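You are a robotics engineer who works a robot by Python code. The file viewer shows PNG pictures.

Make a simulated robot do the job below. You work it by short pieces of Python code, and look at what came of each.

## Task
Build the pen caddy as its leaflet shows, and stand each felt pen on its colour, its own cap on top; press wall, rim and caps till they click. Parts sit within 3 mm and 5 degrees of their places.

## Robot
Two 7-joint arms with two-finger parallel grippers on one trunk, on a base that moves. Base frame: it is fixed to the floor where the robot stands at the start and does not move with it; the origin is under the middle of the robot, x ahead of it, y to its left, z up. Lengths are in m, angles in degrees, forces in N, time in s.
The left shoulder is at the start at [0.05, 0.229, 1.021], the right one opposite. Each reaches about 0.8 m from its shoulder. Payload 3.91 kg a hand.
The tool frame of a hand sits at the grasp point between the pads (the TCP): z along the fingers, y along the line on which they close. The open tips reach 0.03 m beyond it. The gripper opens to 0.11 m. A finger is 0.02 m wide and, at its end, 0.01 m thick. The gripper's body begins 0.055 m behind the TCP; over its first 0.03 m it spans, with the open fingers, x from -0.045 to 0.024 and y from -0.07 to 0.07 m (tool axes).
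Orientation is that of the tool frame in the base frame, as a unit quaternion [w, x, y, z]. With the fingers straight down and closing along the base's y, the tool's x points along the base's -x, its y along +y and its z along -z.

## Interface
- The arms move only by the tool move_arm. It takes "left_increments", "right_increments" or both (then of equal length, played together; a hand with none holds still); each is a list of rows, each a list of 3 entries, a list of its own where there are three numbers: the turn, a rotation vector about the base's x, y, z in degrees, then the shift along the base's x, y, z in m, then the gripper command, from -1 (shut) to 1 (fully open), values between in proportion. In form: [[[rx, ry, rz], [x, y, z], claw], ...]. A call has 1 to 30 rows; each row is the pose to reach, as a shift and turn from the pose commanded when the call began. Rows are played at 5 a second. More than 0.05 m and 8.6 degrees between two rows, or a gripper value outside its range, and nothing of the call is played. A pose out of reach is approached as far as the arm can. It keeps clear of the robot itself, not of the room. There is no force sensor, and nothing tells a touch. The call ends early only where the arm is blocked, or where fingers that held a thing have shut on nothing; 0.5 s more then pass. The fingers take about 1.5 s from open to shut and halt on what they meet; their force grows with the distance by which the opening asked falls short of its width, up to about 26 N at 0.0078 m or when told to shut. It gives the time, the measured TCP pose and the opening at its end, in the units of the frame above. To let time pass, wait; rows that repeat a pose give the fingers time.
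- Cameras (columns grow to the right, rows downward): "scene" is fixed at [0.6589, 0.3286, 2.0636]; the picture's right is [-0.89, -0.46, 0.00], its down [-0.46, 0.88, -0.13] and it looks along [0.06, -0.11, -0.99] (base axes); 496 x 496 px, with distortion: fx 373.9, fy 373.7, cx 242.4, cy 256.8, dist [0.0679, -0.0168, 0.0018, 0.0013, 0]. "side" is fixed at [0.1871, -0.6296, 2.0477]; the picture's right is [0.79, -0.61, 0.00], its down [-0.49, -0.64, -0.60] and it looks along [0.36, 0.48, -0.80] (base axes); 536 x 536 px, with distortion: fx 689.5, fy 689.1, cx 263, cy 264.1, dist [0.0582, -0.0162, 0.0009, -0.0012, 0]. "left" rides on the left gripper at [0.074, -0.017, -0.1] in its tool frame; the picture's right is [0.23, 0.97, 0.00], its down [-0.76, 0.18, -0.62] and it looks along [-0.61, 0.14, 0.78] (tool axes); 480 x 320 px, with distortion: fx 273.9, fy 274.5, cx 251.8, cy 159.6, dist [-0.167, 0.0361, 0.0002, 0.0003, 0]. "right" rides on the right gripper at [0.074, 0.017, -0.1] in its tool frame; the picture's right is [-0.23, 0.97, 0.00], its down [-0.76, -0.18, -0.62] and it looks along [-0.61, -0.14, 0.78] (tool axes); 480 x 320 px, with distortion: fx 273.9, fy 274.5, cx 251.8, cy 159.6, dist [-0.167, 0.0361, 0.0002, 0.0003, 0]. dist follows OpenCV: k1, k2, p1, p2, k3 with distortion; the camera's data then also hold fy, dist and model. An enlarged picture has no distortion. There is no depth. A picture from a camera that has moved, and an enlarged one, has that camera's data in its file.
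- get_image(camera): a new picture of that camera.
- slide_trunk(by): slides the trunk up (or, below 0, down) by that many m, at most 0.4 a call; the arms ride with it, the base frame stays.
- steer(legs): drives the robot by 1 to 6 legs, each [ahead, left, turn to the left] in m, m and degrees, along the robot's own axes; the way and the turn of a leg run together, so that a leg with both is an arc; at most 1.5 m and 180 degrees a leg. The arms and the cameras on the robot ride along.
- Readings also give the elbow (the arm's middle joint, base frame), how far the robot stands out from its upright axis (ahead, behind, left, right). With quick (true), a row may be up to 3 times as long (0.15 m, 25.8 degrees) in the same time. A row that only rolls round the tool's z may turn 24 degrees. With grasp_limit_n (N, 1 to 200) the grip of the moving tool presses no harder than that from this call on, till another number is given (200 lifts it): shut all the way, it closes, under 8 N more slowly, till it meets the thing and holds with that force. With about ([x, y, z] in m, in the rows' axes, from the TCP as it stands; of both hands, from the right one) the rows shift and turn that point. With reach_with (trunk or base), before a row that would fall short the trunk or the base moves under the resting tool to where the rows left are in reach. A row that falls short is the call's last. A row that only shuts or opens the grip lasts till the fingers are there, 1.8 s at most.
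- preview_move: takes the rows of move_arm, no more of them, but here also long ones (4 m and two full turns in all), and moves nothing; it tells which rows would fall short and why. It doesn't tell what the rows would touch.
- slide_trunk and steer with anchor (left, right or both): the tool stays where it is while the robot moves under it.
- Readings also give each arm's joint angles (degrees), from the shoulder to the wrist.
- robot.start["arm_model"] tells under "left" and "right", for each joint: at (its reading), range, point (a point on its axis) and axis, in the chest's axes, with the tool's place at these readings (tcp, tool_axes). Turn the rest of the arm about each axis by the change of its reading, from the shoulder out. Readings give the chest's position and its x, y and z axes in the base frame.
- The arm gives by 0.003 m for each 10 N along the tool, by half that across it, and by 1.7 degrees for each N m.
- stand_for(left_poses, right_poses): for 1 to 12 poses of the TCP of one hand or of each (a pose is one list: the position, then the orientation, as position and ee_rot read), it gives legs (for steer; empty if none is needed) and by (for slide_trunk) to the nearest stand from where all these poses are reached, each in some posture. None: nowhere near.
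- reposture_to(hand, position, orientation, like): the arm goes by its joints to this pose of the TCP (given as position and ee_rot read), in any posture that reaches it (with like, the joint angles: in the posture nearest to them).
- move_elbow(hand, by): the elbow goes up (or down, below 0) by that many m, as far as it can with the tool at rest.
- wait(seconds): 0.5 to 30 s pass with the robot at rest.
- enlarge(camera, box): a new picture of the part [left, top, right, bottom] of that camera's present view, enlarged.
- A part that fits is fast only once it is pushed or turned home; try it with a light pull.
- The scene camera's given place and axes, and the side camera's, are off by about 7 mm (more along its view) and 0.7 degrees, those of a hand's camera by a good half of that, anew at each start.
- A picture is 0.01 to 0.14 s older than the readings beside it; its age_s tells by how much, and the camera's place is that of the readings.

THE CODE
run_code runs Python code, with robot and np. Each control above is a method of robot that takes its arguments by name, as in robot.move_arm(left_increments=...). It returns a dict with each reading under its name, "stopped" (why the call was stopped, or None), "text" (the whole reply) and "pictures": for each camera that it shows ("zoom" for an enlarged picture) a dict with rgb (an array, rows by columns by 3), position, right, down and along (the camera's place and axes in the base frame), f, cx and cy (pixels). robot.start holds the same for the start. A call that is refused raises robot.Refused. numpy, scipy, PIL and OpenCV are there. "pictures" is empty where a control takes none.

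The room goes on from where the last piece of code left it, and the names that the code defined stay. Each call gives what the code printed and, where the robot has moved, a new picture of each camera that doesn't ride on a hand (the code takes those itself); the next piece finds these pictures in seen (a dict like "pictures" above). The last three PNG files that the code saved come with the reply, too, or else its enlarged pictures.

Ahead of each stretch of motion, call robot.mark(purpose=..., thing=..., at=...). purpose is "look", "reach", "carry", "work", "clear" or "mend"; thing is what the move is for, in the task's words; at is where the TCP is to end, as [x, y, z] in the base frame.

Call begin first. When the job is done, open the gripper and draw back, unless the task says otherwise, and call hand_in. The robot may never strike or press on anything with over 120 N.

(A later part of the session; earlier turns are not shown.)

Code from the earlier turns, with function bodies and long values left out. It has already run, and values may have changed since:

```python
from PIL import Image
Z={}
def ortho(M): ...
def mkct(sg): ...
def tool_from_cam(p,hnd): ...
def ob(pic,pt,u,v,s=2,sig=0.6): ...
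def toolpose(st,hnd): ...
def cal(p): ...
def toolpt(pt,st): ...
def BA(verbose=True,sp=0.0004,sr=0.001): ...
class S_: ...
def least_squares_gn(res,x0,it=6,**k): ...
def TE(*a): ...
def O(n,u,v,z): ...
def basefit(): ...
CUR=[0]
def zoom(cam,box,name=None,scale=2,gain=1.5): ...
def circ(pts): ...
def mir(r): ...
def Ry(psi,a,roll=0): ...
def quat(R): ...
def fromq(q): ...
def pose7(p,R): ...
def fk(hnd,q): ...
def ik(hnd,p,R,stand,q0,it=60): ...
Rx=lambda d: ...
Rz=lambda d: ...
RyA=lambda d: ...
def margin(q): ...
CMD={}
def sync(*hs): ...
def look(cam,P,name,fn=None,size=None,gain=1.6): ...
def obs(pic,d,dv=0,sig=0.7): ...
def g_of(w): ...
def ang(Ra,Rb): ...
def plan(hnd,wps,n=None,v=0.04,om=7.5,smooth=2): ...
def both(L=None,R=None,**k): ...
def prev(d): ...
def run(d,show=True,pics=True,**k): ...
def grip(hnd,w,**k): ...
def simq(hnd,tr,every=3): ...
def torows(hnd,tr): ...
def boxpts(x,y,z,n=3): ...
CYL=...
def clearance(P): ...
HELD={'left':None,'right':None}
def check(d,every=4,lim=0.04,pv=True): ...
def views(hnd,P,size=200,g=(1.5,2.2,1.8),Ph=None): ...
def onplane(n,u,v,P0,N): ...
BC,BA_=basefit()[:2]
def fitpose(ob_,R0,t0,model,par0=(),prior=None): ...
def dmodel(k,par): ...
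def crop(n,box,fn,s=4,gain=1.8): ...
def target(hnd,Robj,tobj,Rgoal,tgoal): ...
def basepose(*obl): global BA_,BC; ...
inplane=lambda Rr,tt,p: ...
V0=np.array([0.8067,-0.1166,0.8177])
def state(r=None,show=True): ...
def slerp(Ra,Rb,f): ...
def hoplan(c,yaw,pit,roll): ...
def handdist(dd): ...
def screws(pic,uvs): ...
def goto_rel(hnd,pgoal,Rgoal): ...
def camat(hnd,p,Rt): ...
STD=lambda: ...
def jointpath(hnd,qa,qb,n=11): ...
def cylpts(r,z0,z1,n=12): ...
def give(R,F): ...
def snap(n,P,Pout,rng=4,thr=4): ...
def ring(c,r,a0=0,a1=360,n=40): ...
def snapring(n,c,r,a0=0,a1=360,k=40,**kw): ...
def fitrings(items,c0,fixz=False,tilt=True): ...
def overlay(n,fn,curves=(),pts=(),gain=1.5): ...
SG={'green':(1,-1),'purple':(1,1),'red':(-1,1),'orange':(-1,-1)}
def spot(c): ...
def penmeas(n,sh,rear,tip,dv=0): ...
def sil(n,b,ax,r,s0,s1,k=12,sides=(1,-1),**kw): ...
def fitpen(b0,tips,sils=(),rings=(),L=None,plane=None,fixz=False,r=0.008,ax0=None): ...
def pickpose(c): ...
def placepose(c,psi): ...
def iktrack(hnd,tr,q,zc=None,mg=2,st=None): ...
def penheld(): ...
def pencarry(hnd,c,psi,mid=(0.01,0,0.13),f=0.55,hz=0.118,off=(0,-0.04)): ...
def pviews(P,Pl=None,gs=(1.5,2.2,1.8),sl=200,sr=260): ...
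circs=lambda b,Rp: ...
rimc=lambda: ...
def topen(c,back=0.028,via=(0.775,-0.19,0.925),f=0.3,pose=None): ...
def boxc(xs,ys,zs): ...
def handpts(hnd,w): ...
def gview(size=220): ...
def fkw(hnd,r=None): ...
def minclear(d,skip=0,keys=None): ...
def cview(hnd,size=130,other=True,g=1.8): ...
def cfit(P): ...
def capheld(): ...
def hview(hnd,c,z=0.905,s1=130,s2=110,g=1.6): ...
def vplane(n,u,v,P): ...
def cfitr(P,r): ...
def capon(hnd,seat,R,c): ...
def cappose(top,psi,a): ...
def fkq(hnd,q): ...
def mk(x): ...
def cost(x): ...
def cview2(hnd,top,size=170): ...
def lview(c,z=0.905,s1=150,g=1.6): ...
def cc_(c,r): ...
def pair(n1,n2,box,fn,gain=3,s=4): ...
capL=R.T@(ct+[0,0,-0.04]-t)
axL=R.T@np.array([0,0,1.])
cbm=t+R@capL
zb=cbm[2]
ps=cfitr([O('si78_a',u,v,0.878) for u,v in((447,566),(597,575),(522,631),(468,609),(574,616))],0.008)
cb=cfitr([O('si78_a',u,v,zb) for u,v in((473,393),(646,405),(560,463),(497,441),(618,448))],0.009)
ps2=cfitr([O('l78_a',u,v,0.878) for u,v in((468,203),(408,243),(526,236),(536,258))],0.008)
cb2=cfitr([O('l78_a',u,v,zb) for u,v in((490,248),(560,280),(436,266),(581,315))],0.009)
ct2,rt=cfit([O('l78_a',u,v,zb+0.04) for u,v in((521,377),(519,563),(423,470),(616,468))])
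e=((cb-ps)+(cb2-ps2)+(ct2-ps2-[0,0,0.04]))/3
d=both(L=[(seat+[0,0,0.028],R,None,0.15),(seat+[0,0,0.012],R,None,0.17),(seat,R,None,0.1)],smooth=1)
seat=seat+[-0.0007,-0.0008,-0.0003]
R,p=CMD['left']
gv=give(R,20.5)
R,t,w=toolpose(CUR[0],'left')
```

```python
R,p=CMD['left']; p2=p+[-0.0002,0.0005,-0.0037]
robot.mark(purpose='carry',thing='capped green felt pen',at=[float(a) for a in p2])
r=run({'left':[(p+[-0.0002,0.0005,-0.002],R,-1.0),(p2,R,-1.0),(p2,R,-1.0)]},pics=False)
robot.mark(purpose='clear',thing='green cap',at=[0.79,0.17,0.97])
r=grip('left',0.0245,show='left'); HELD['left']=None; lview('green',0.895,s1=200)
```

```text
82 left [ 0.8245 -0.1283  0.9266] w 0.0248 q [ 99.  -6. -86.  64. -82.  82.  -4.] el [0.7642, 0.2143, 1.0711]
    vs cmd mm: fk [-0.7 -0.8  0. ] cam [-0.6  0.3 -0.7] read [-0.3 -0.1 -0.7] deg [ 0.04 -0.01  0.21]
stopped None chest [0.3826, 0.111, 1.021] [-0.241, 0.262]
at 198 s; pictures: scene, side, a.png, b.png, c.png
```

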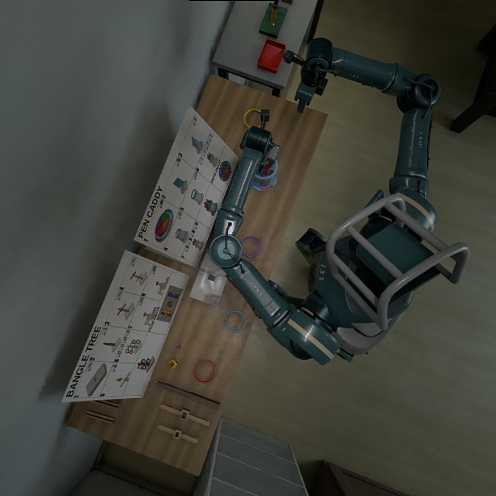

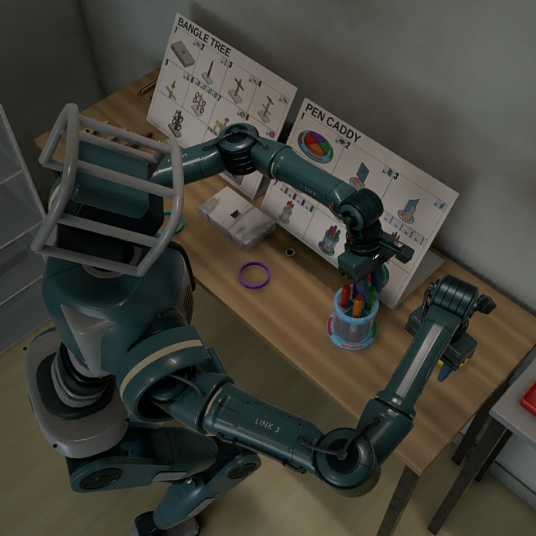

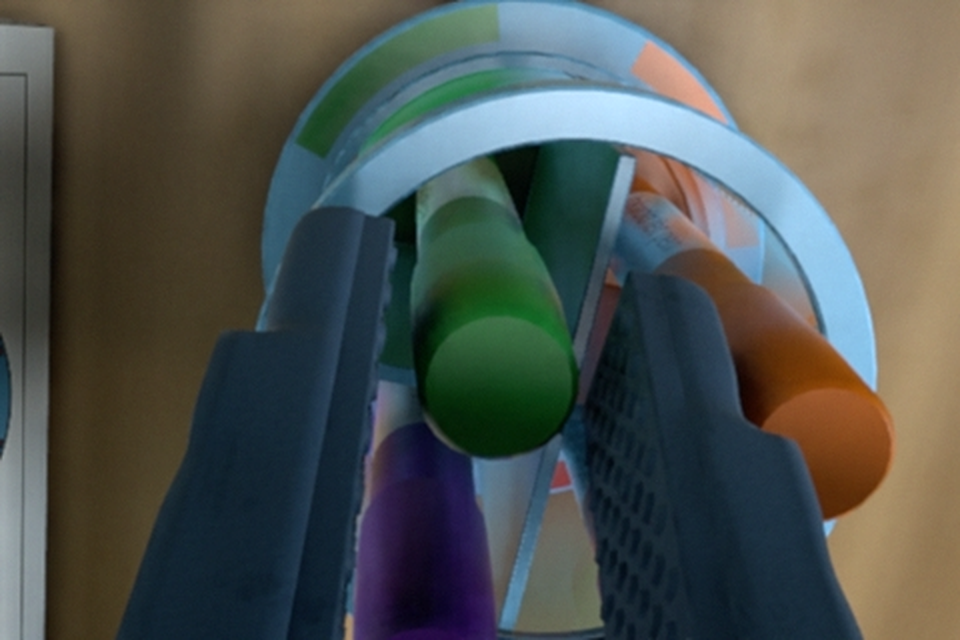

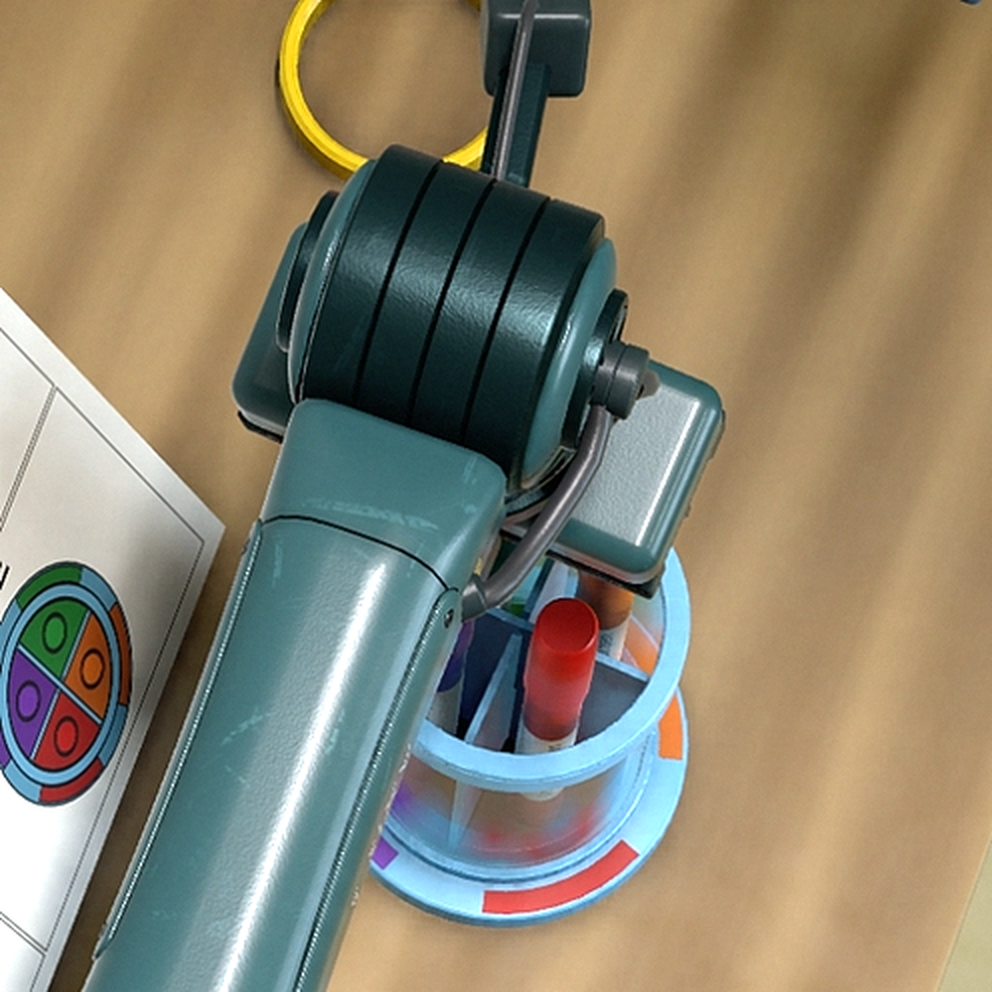

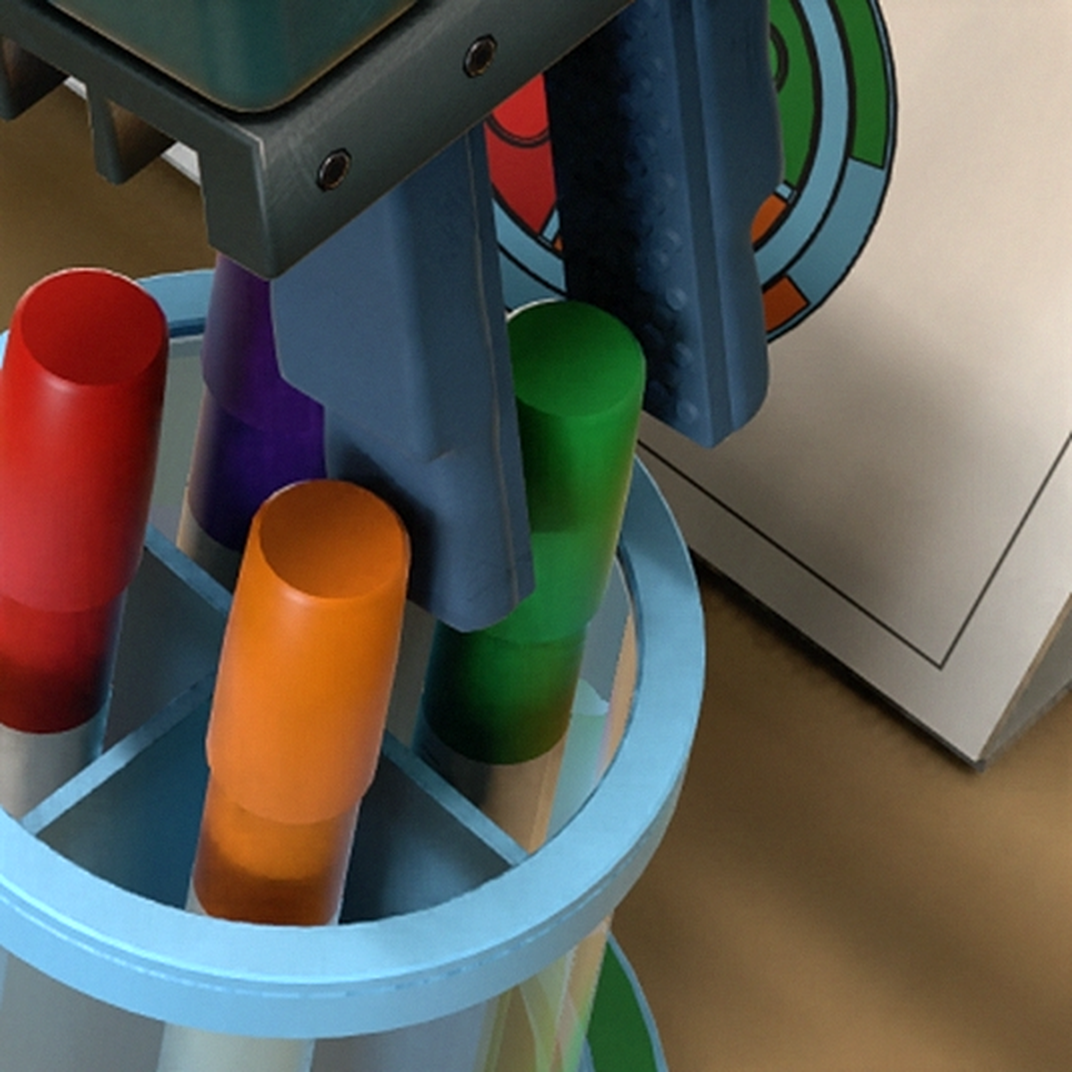

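```python
CYL['gpen']=(0.8253,-0.1338,0.009,0.9185)
R,p=CMD['left']
w=[(p+[0,0,0.03],R,None,0.33),(p+[0,0.006,0.05],R,0.026,0.6),(p+[-0.006,0.06,0.058],R,0.035),((0.79,0.17,0.985),R,0.06)]
d=both(L=w,smooth=1); check(d,every=30)
print([round(float(minclear({'left':[x]},0,['open','rpen','gpen','ppen'])),3) for x in d['left']], minclear(d,0,['ppen']))
assert minclear(d,0,['ppen'])>0.008
robot.mark(purpose='clear',thing='finished pen caddy',at=[0.79,0.17,0.985])
r=run(d,show=True); n=CUR[0]
look('scene',V0+[0,0,0.025],f'sc{n}_a','b.png',gain=2.0,size=56); look('side',V0+[0,0,0.025],f'si{n}_a','c.png',gain=1.8)
Z['leafF']=zoom('side',[255,85,475,305],'a.png',gain=1.6)
```

```text
left {('hand', 'gpen'): (0.003, 0), ('hand', 'ppen'): (0.0159, 0), ('hand', 'rpen'): (0.0142, 0), ('hand', 'caddy'): (0.0371, 0), ('hand', 'open'): (0.0038, 1)}
   0 [ 0.8251 -0.1279  0.9347] [100.  -6. -85.  64. -82.  83.  -4.] 0.0 el [0.764 0.213 1.076]
   11 [0.79  0.17  0.985] [102.  49. -76. 116. -71.  92.  -4.] 0.0 el [0.731 0.499 1.073]
12 rows; every row is in reach
[0.003, 0.003, 0.013, 0.025, 0.035, 0.052, 0.082, 0.117, 0.153, 0.191, 0.223, 0.247] 0.015886590769271795
83 left [0.7885 0.1703 0.9855] w 0.0612 q [103.  49. -76. 116. -70.  92.  -3.] el [0.732, 0.4992, 1.0746]
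    vs cmd mm: fk [-1.5  0.2  0.8] cam [-2.1 -0.2 -0.2] read [-1.  1.  0.] deg [-0.03 -0.04  0.22]
83 right [ 0.7801 -0.3301  0.965 ] w 0.0511 q [107.  58. -89.  88. -81. 105.  16.] el [0.5037, -0.4065, 1.0715]
    vs cmd mm: fk [-0.  -0.4  0.3] cam [-0.   0.2  0.6] read [ 0.5  0.6 -1.4] deg [-0.01 -0.08 -0.02]
stopped None chest [0.3827, 0.1116, 1.0206] [-0.241, 0.262]
at 201 s; pictures: scene, side, b.png, c.png, a.png
```

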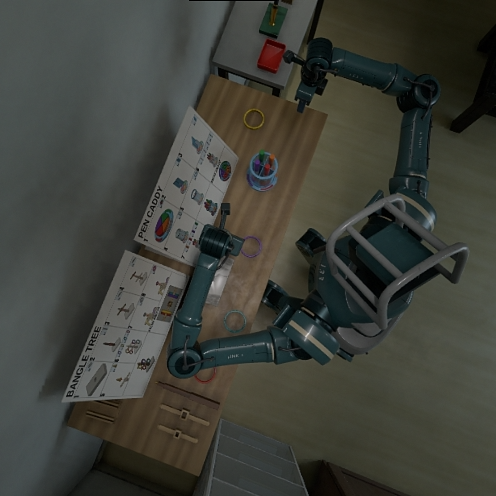

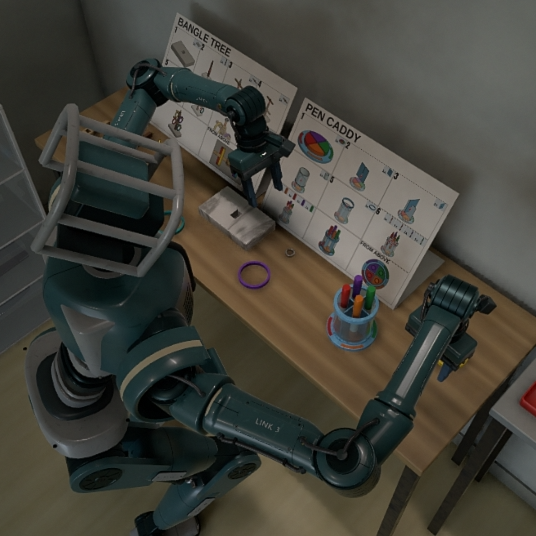

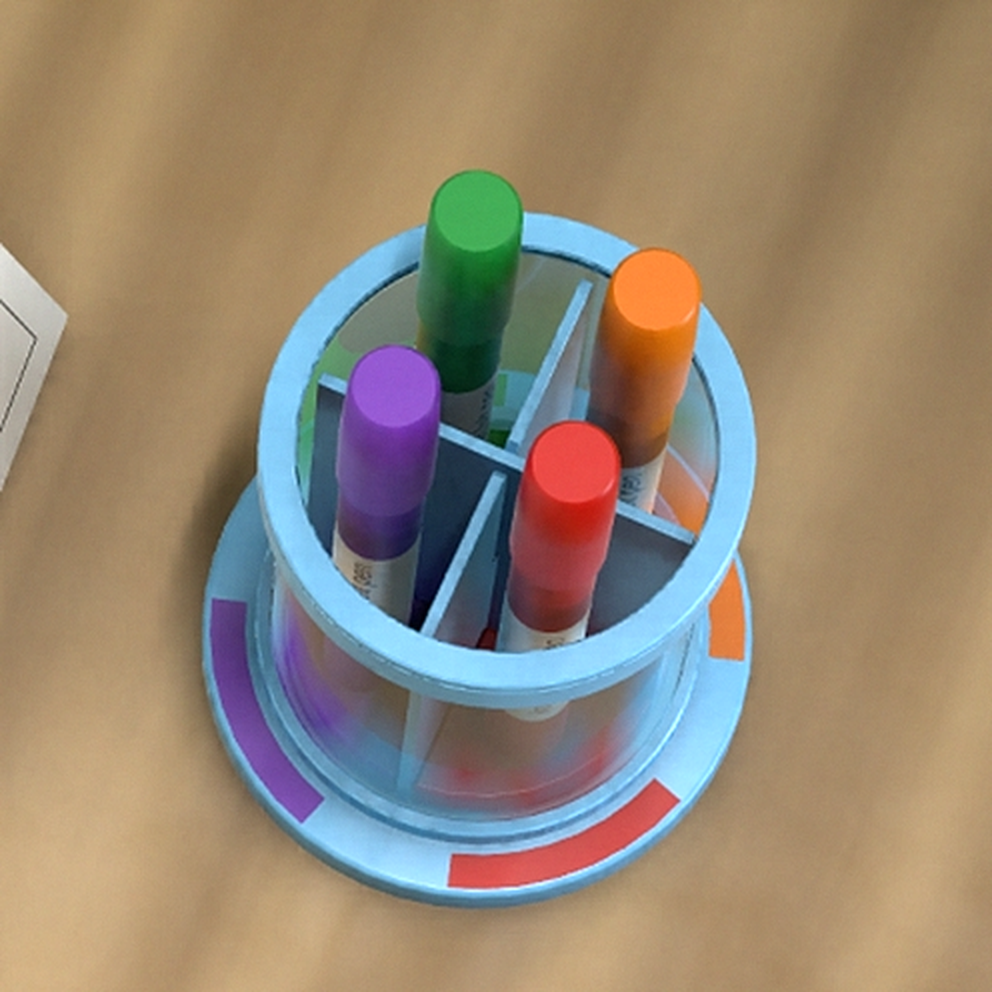

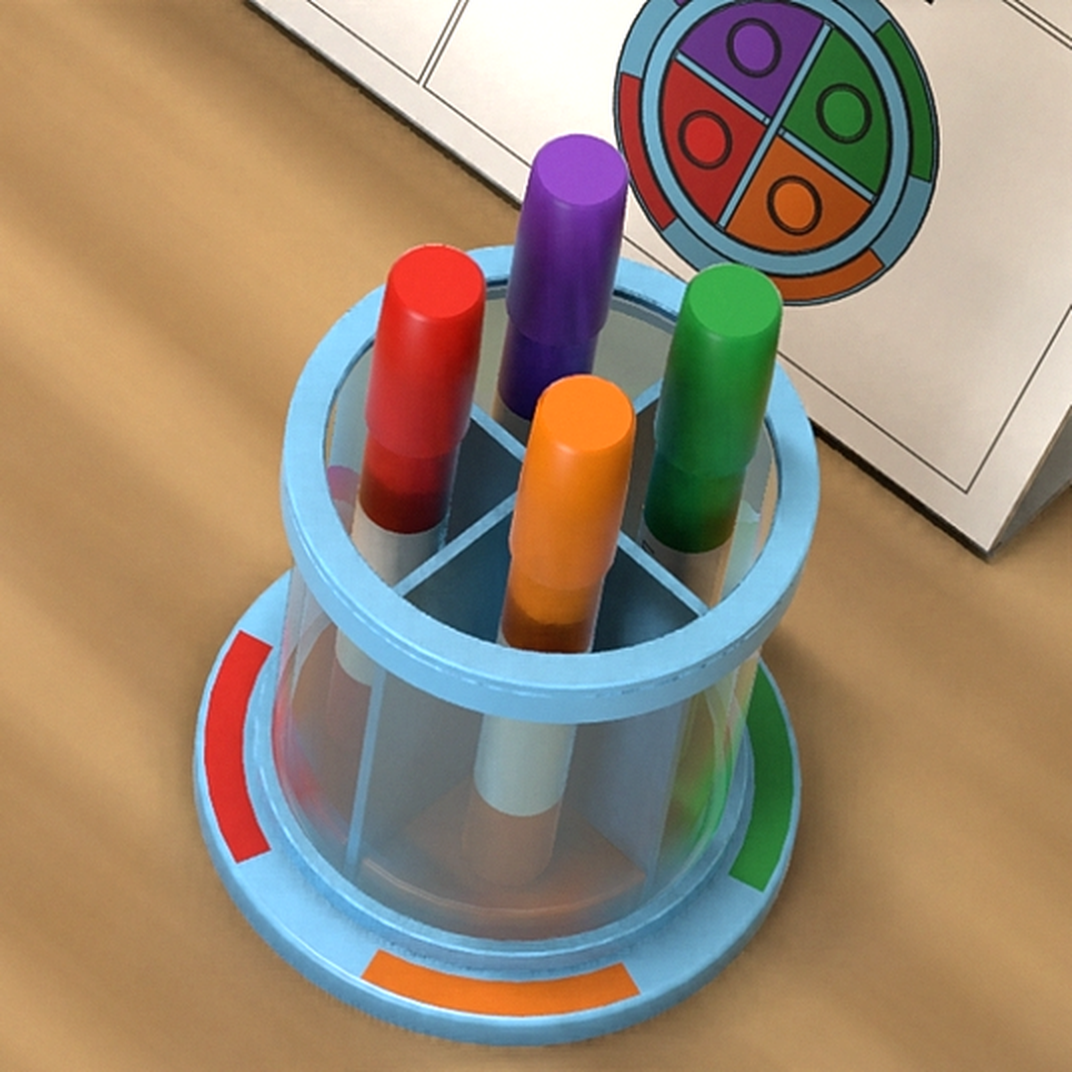

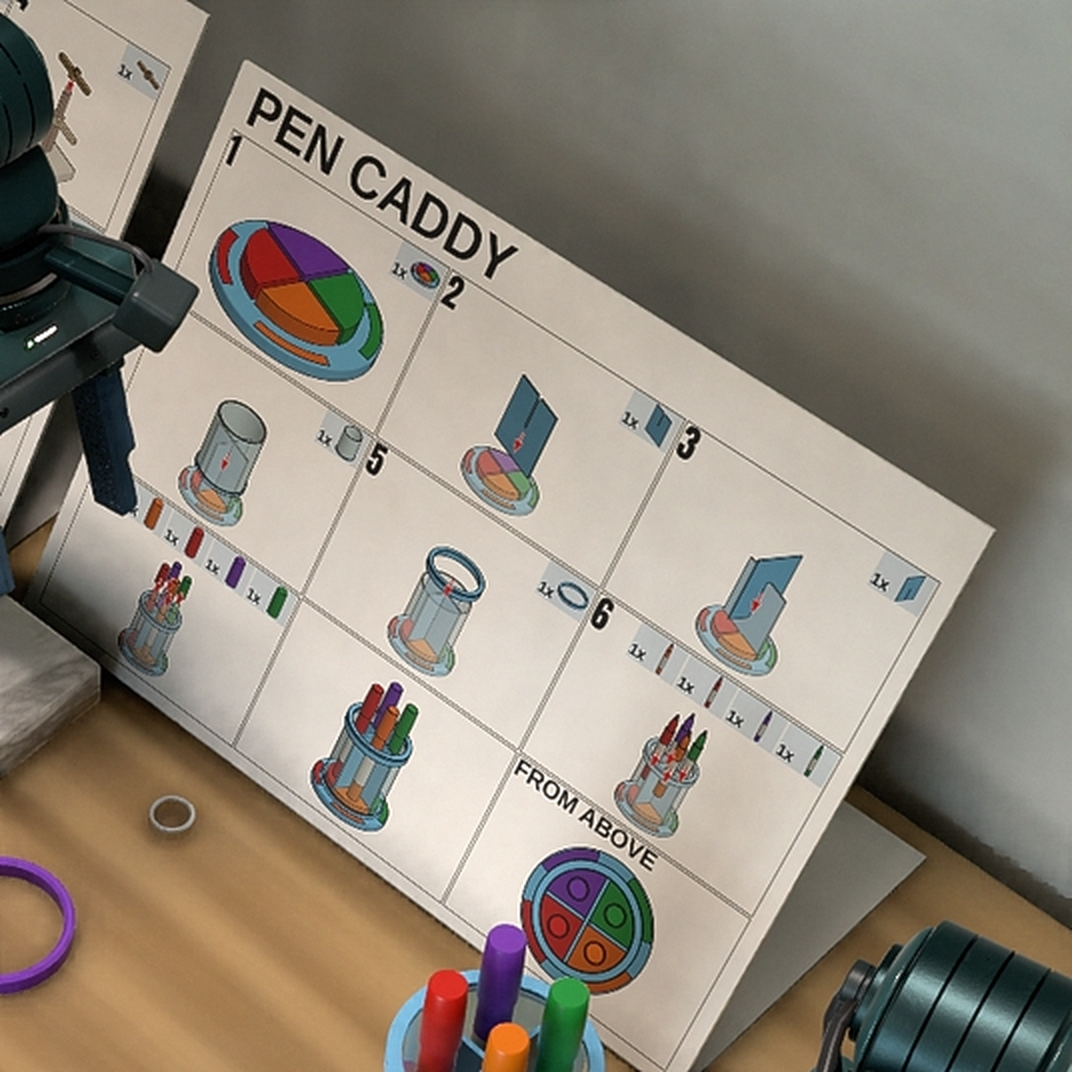

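```python
basepose(('si83_a',{'r_o2':(241,631),'r_i2':(271,647),'r_o1':(237,863),'r_i1':(270,851),'o_o2':(361,978),'o_i2':(378,950),'o_o1':(639,993),'o_i1':(622,963),'g_o2':(763,892),'g_i2':(730,874)}),('sc83_a',{'p_o2':(212,599),'p_i2':(246,601),'p_o1':(305,822),'p_i1':(324,798),'r_o2':(449,886),'r_i2':(450,855),'r_o1':(680,800),'r_i1':(656,779),'o_o2':(743,660),'o_i2':(710,657)}))
for c,a,b in(('green',(476,211),(733,301)),('orange',(656,289),(585,413)),('purple',(394,387),(579,170)),('red',(573,462),(437,282))):
    P,e=TE(('sc83_a',*a),('si83_a',*b)); print(c,P,e,'off mm',np.round((P-spot(c)-[0,0,0.14])*1000,1))
cv=rimc()+[cc_(spot(c)+[0,0,z],r_) for c in SG for z,r_ in((0.14,0.0075),(0.025,0.008))]+[np.array([BC*[1,1,0]+Rz(BA_+a)@[s*0.0385,0,0.862] for s in(-1,1)]) for a in(0,90)]
overlay('si83_a','a.png',cv,gain=1.7)
a0=robot.start['pictures']['scene']['rgb']; a1=robot.get_image(camera='scene')['pictures']['scene']['rgb']
Image.fromarray(np.clip(np.hstack([a0[:,40:340],a1[:,40:340]])*2.0,0,255).astype(np.uint8)).resize((1200,992),Image.LANCZOS).save('b.png')
```

```text
base [ 0.8069 -0.1169  0.7678] 3.46 max res 1.2
green [ 0.8254 -0.134   0.9179] [0.2 0.2] off mm [ 0.3 -1.  -0.1]
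orange [ 0.7904 -0.1358  0.9184] [0.2 0.2] off mm [-0.4 -0.6  0.4]
purple [ 0.8233 -0.0982  0.9179] [0.2 0.2] off mm [ 0.3  0.5 -0.1]
red [ 0.789  -0.1007  0.9179] [0.2 0.2] off mm [ 0.3  0.1 -0.1]
at 201 s; pictures: a.png, b.png
```

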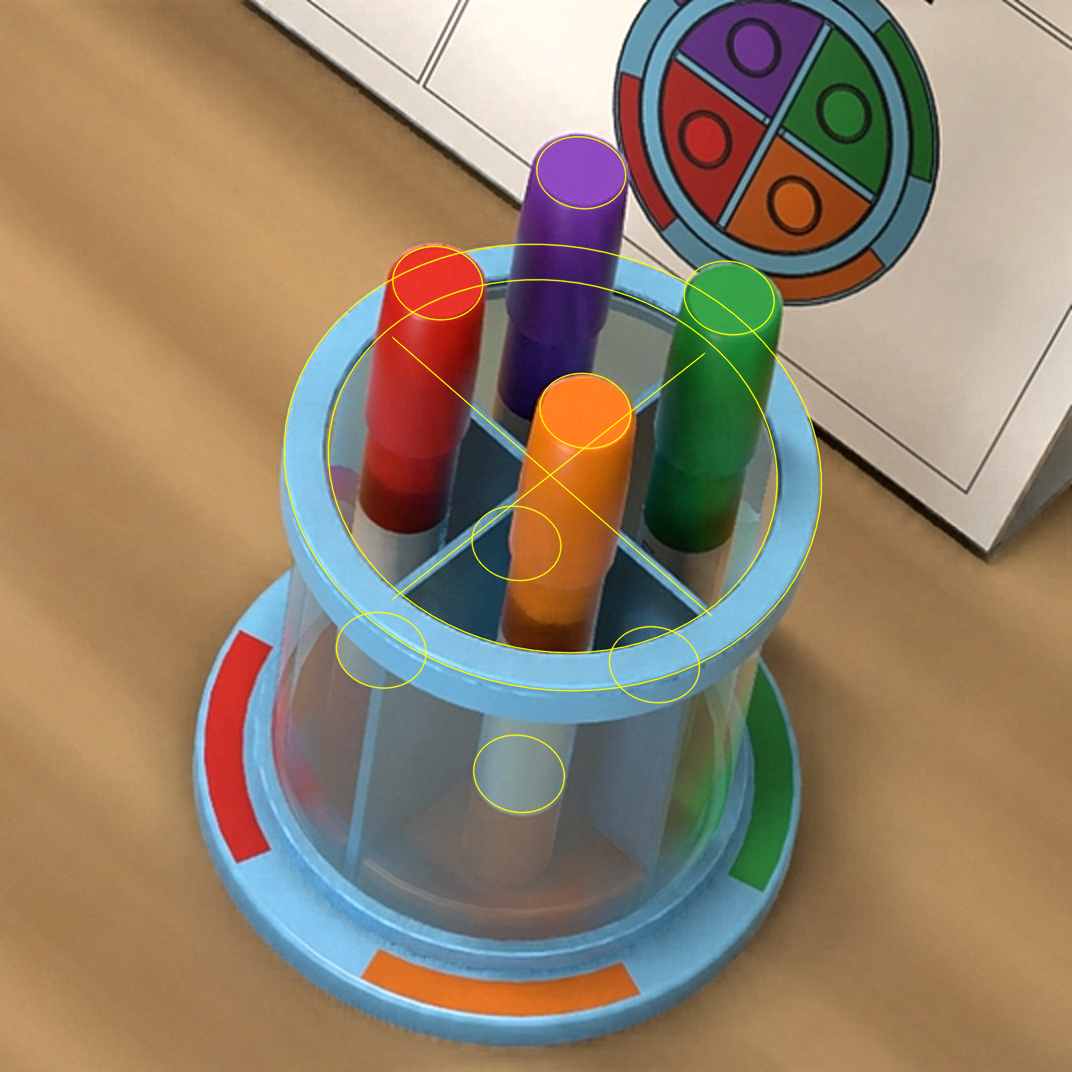

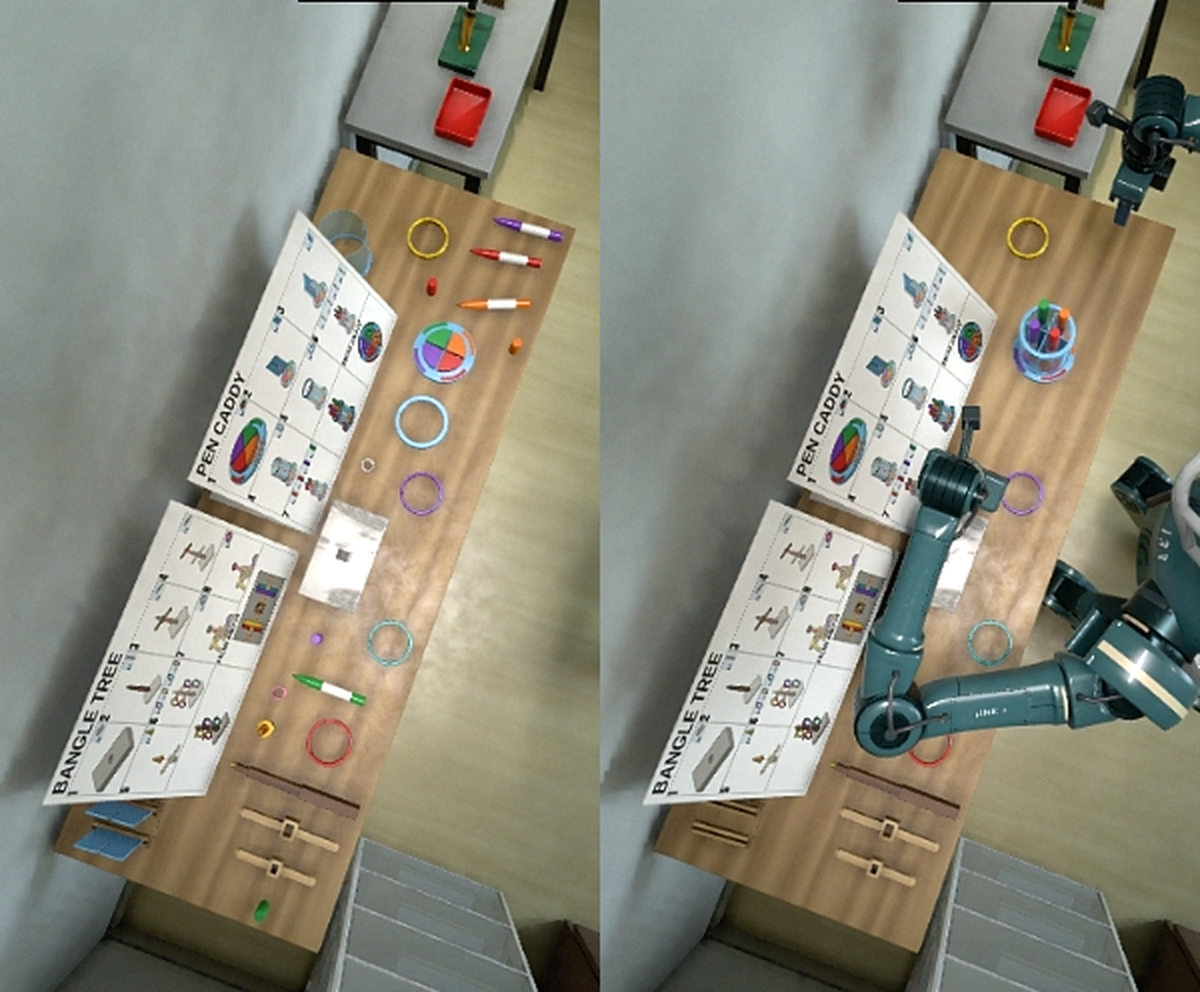

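Request:
hand_in()

```text
Handed in.
```

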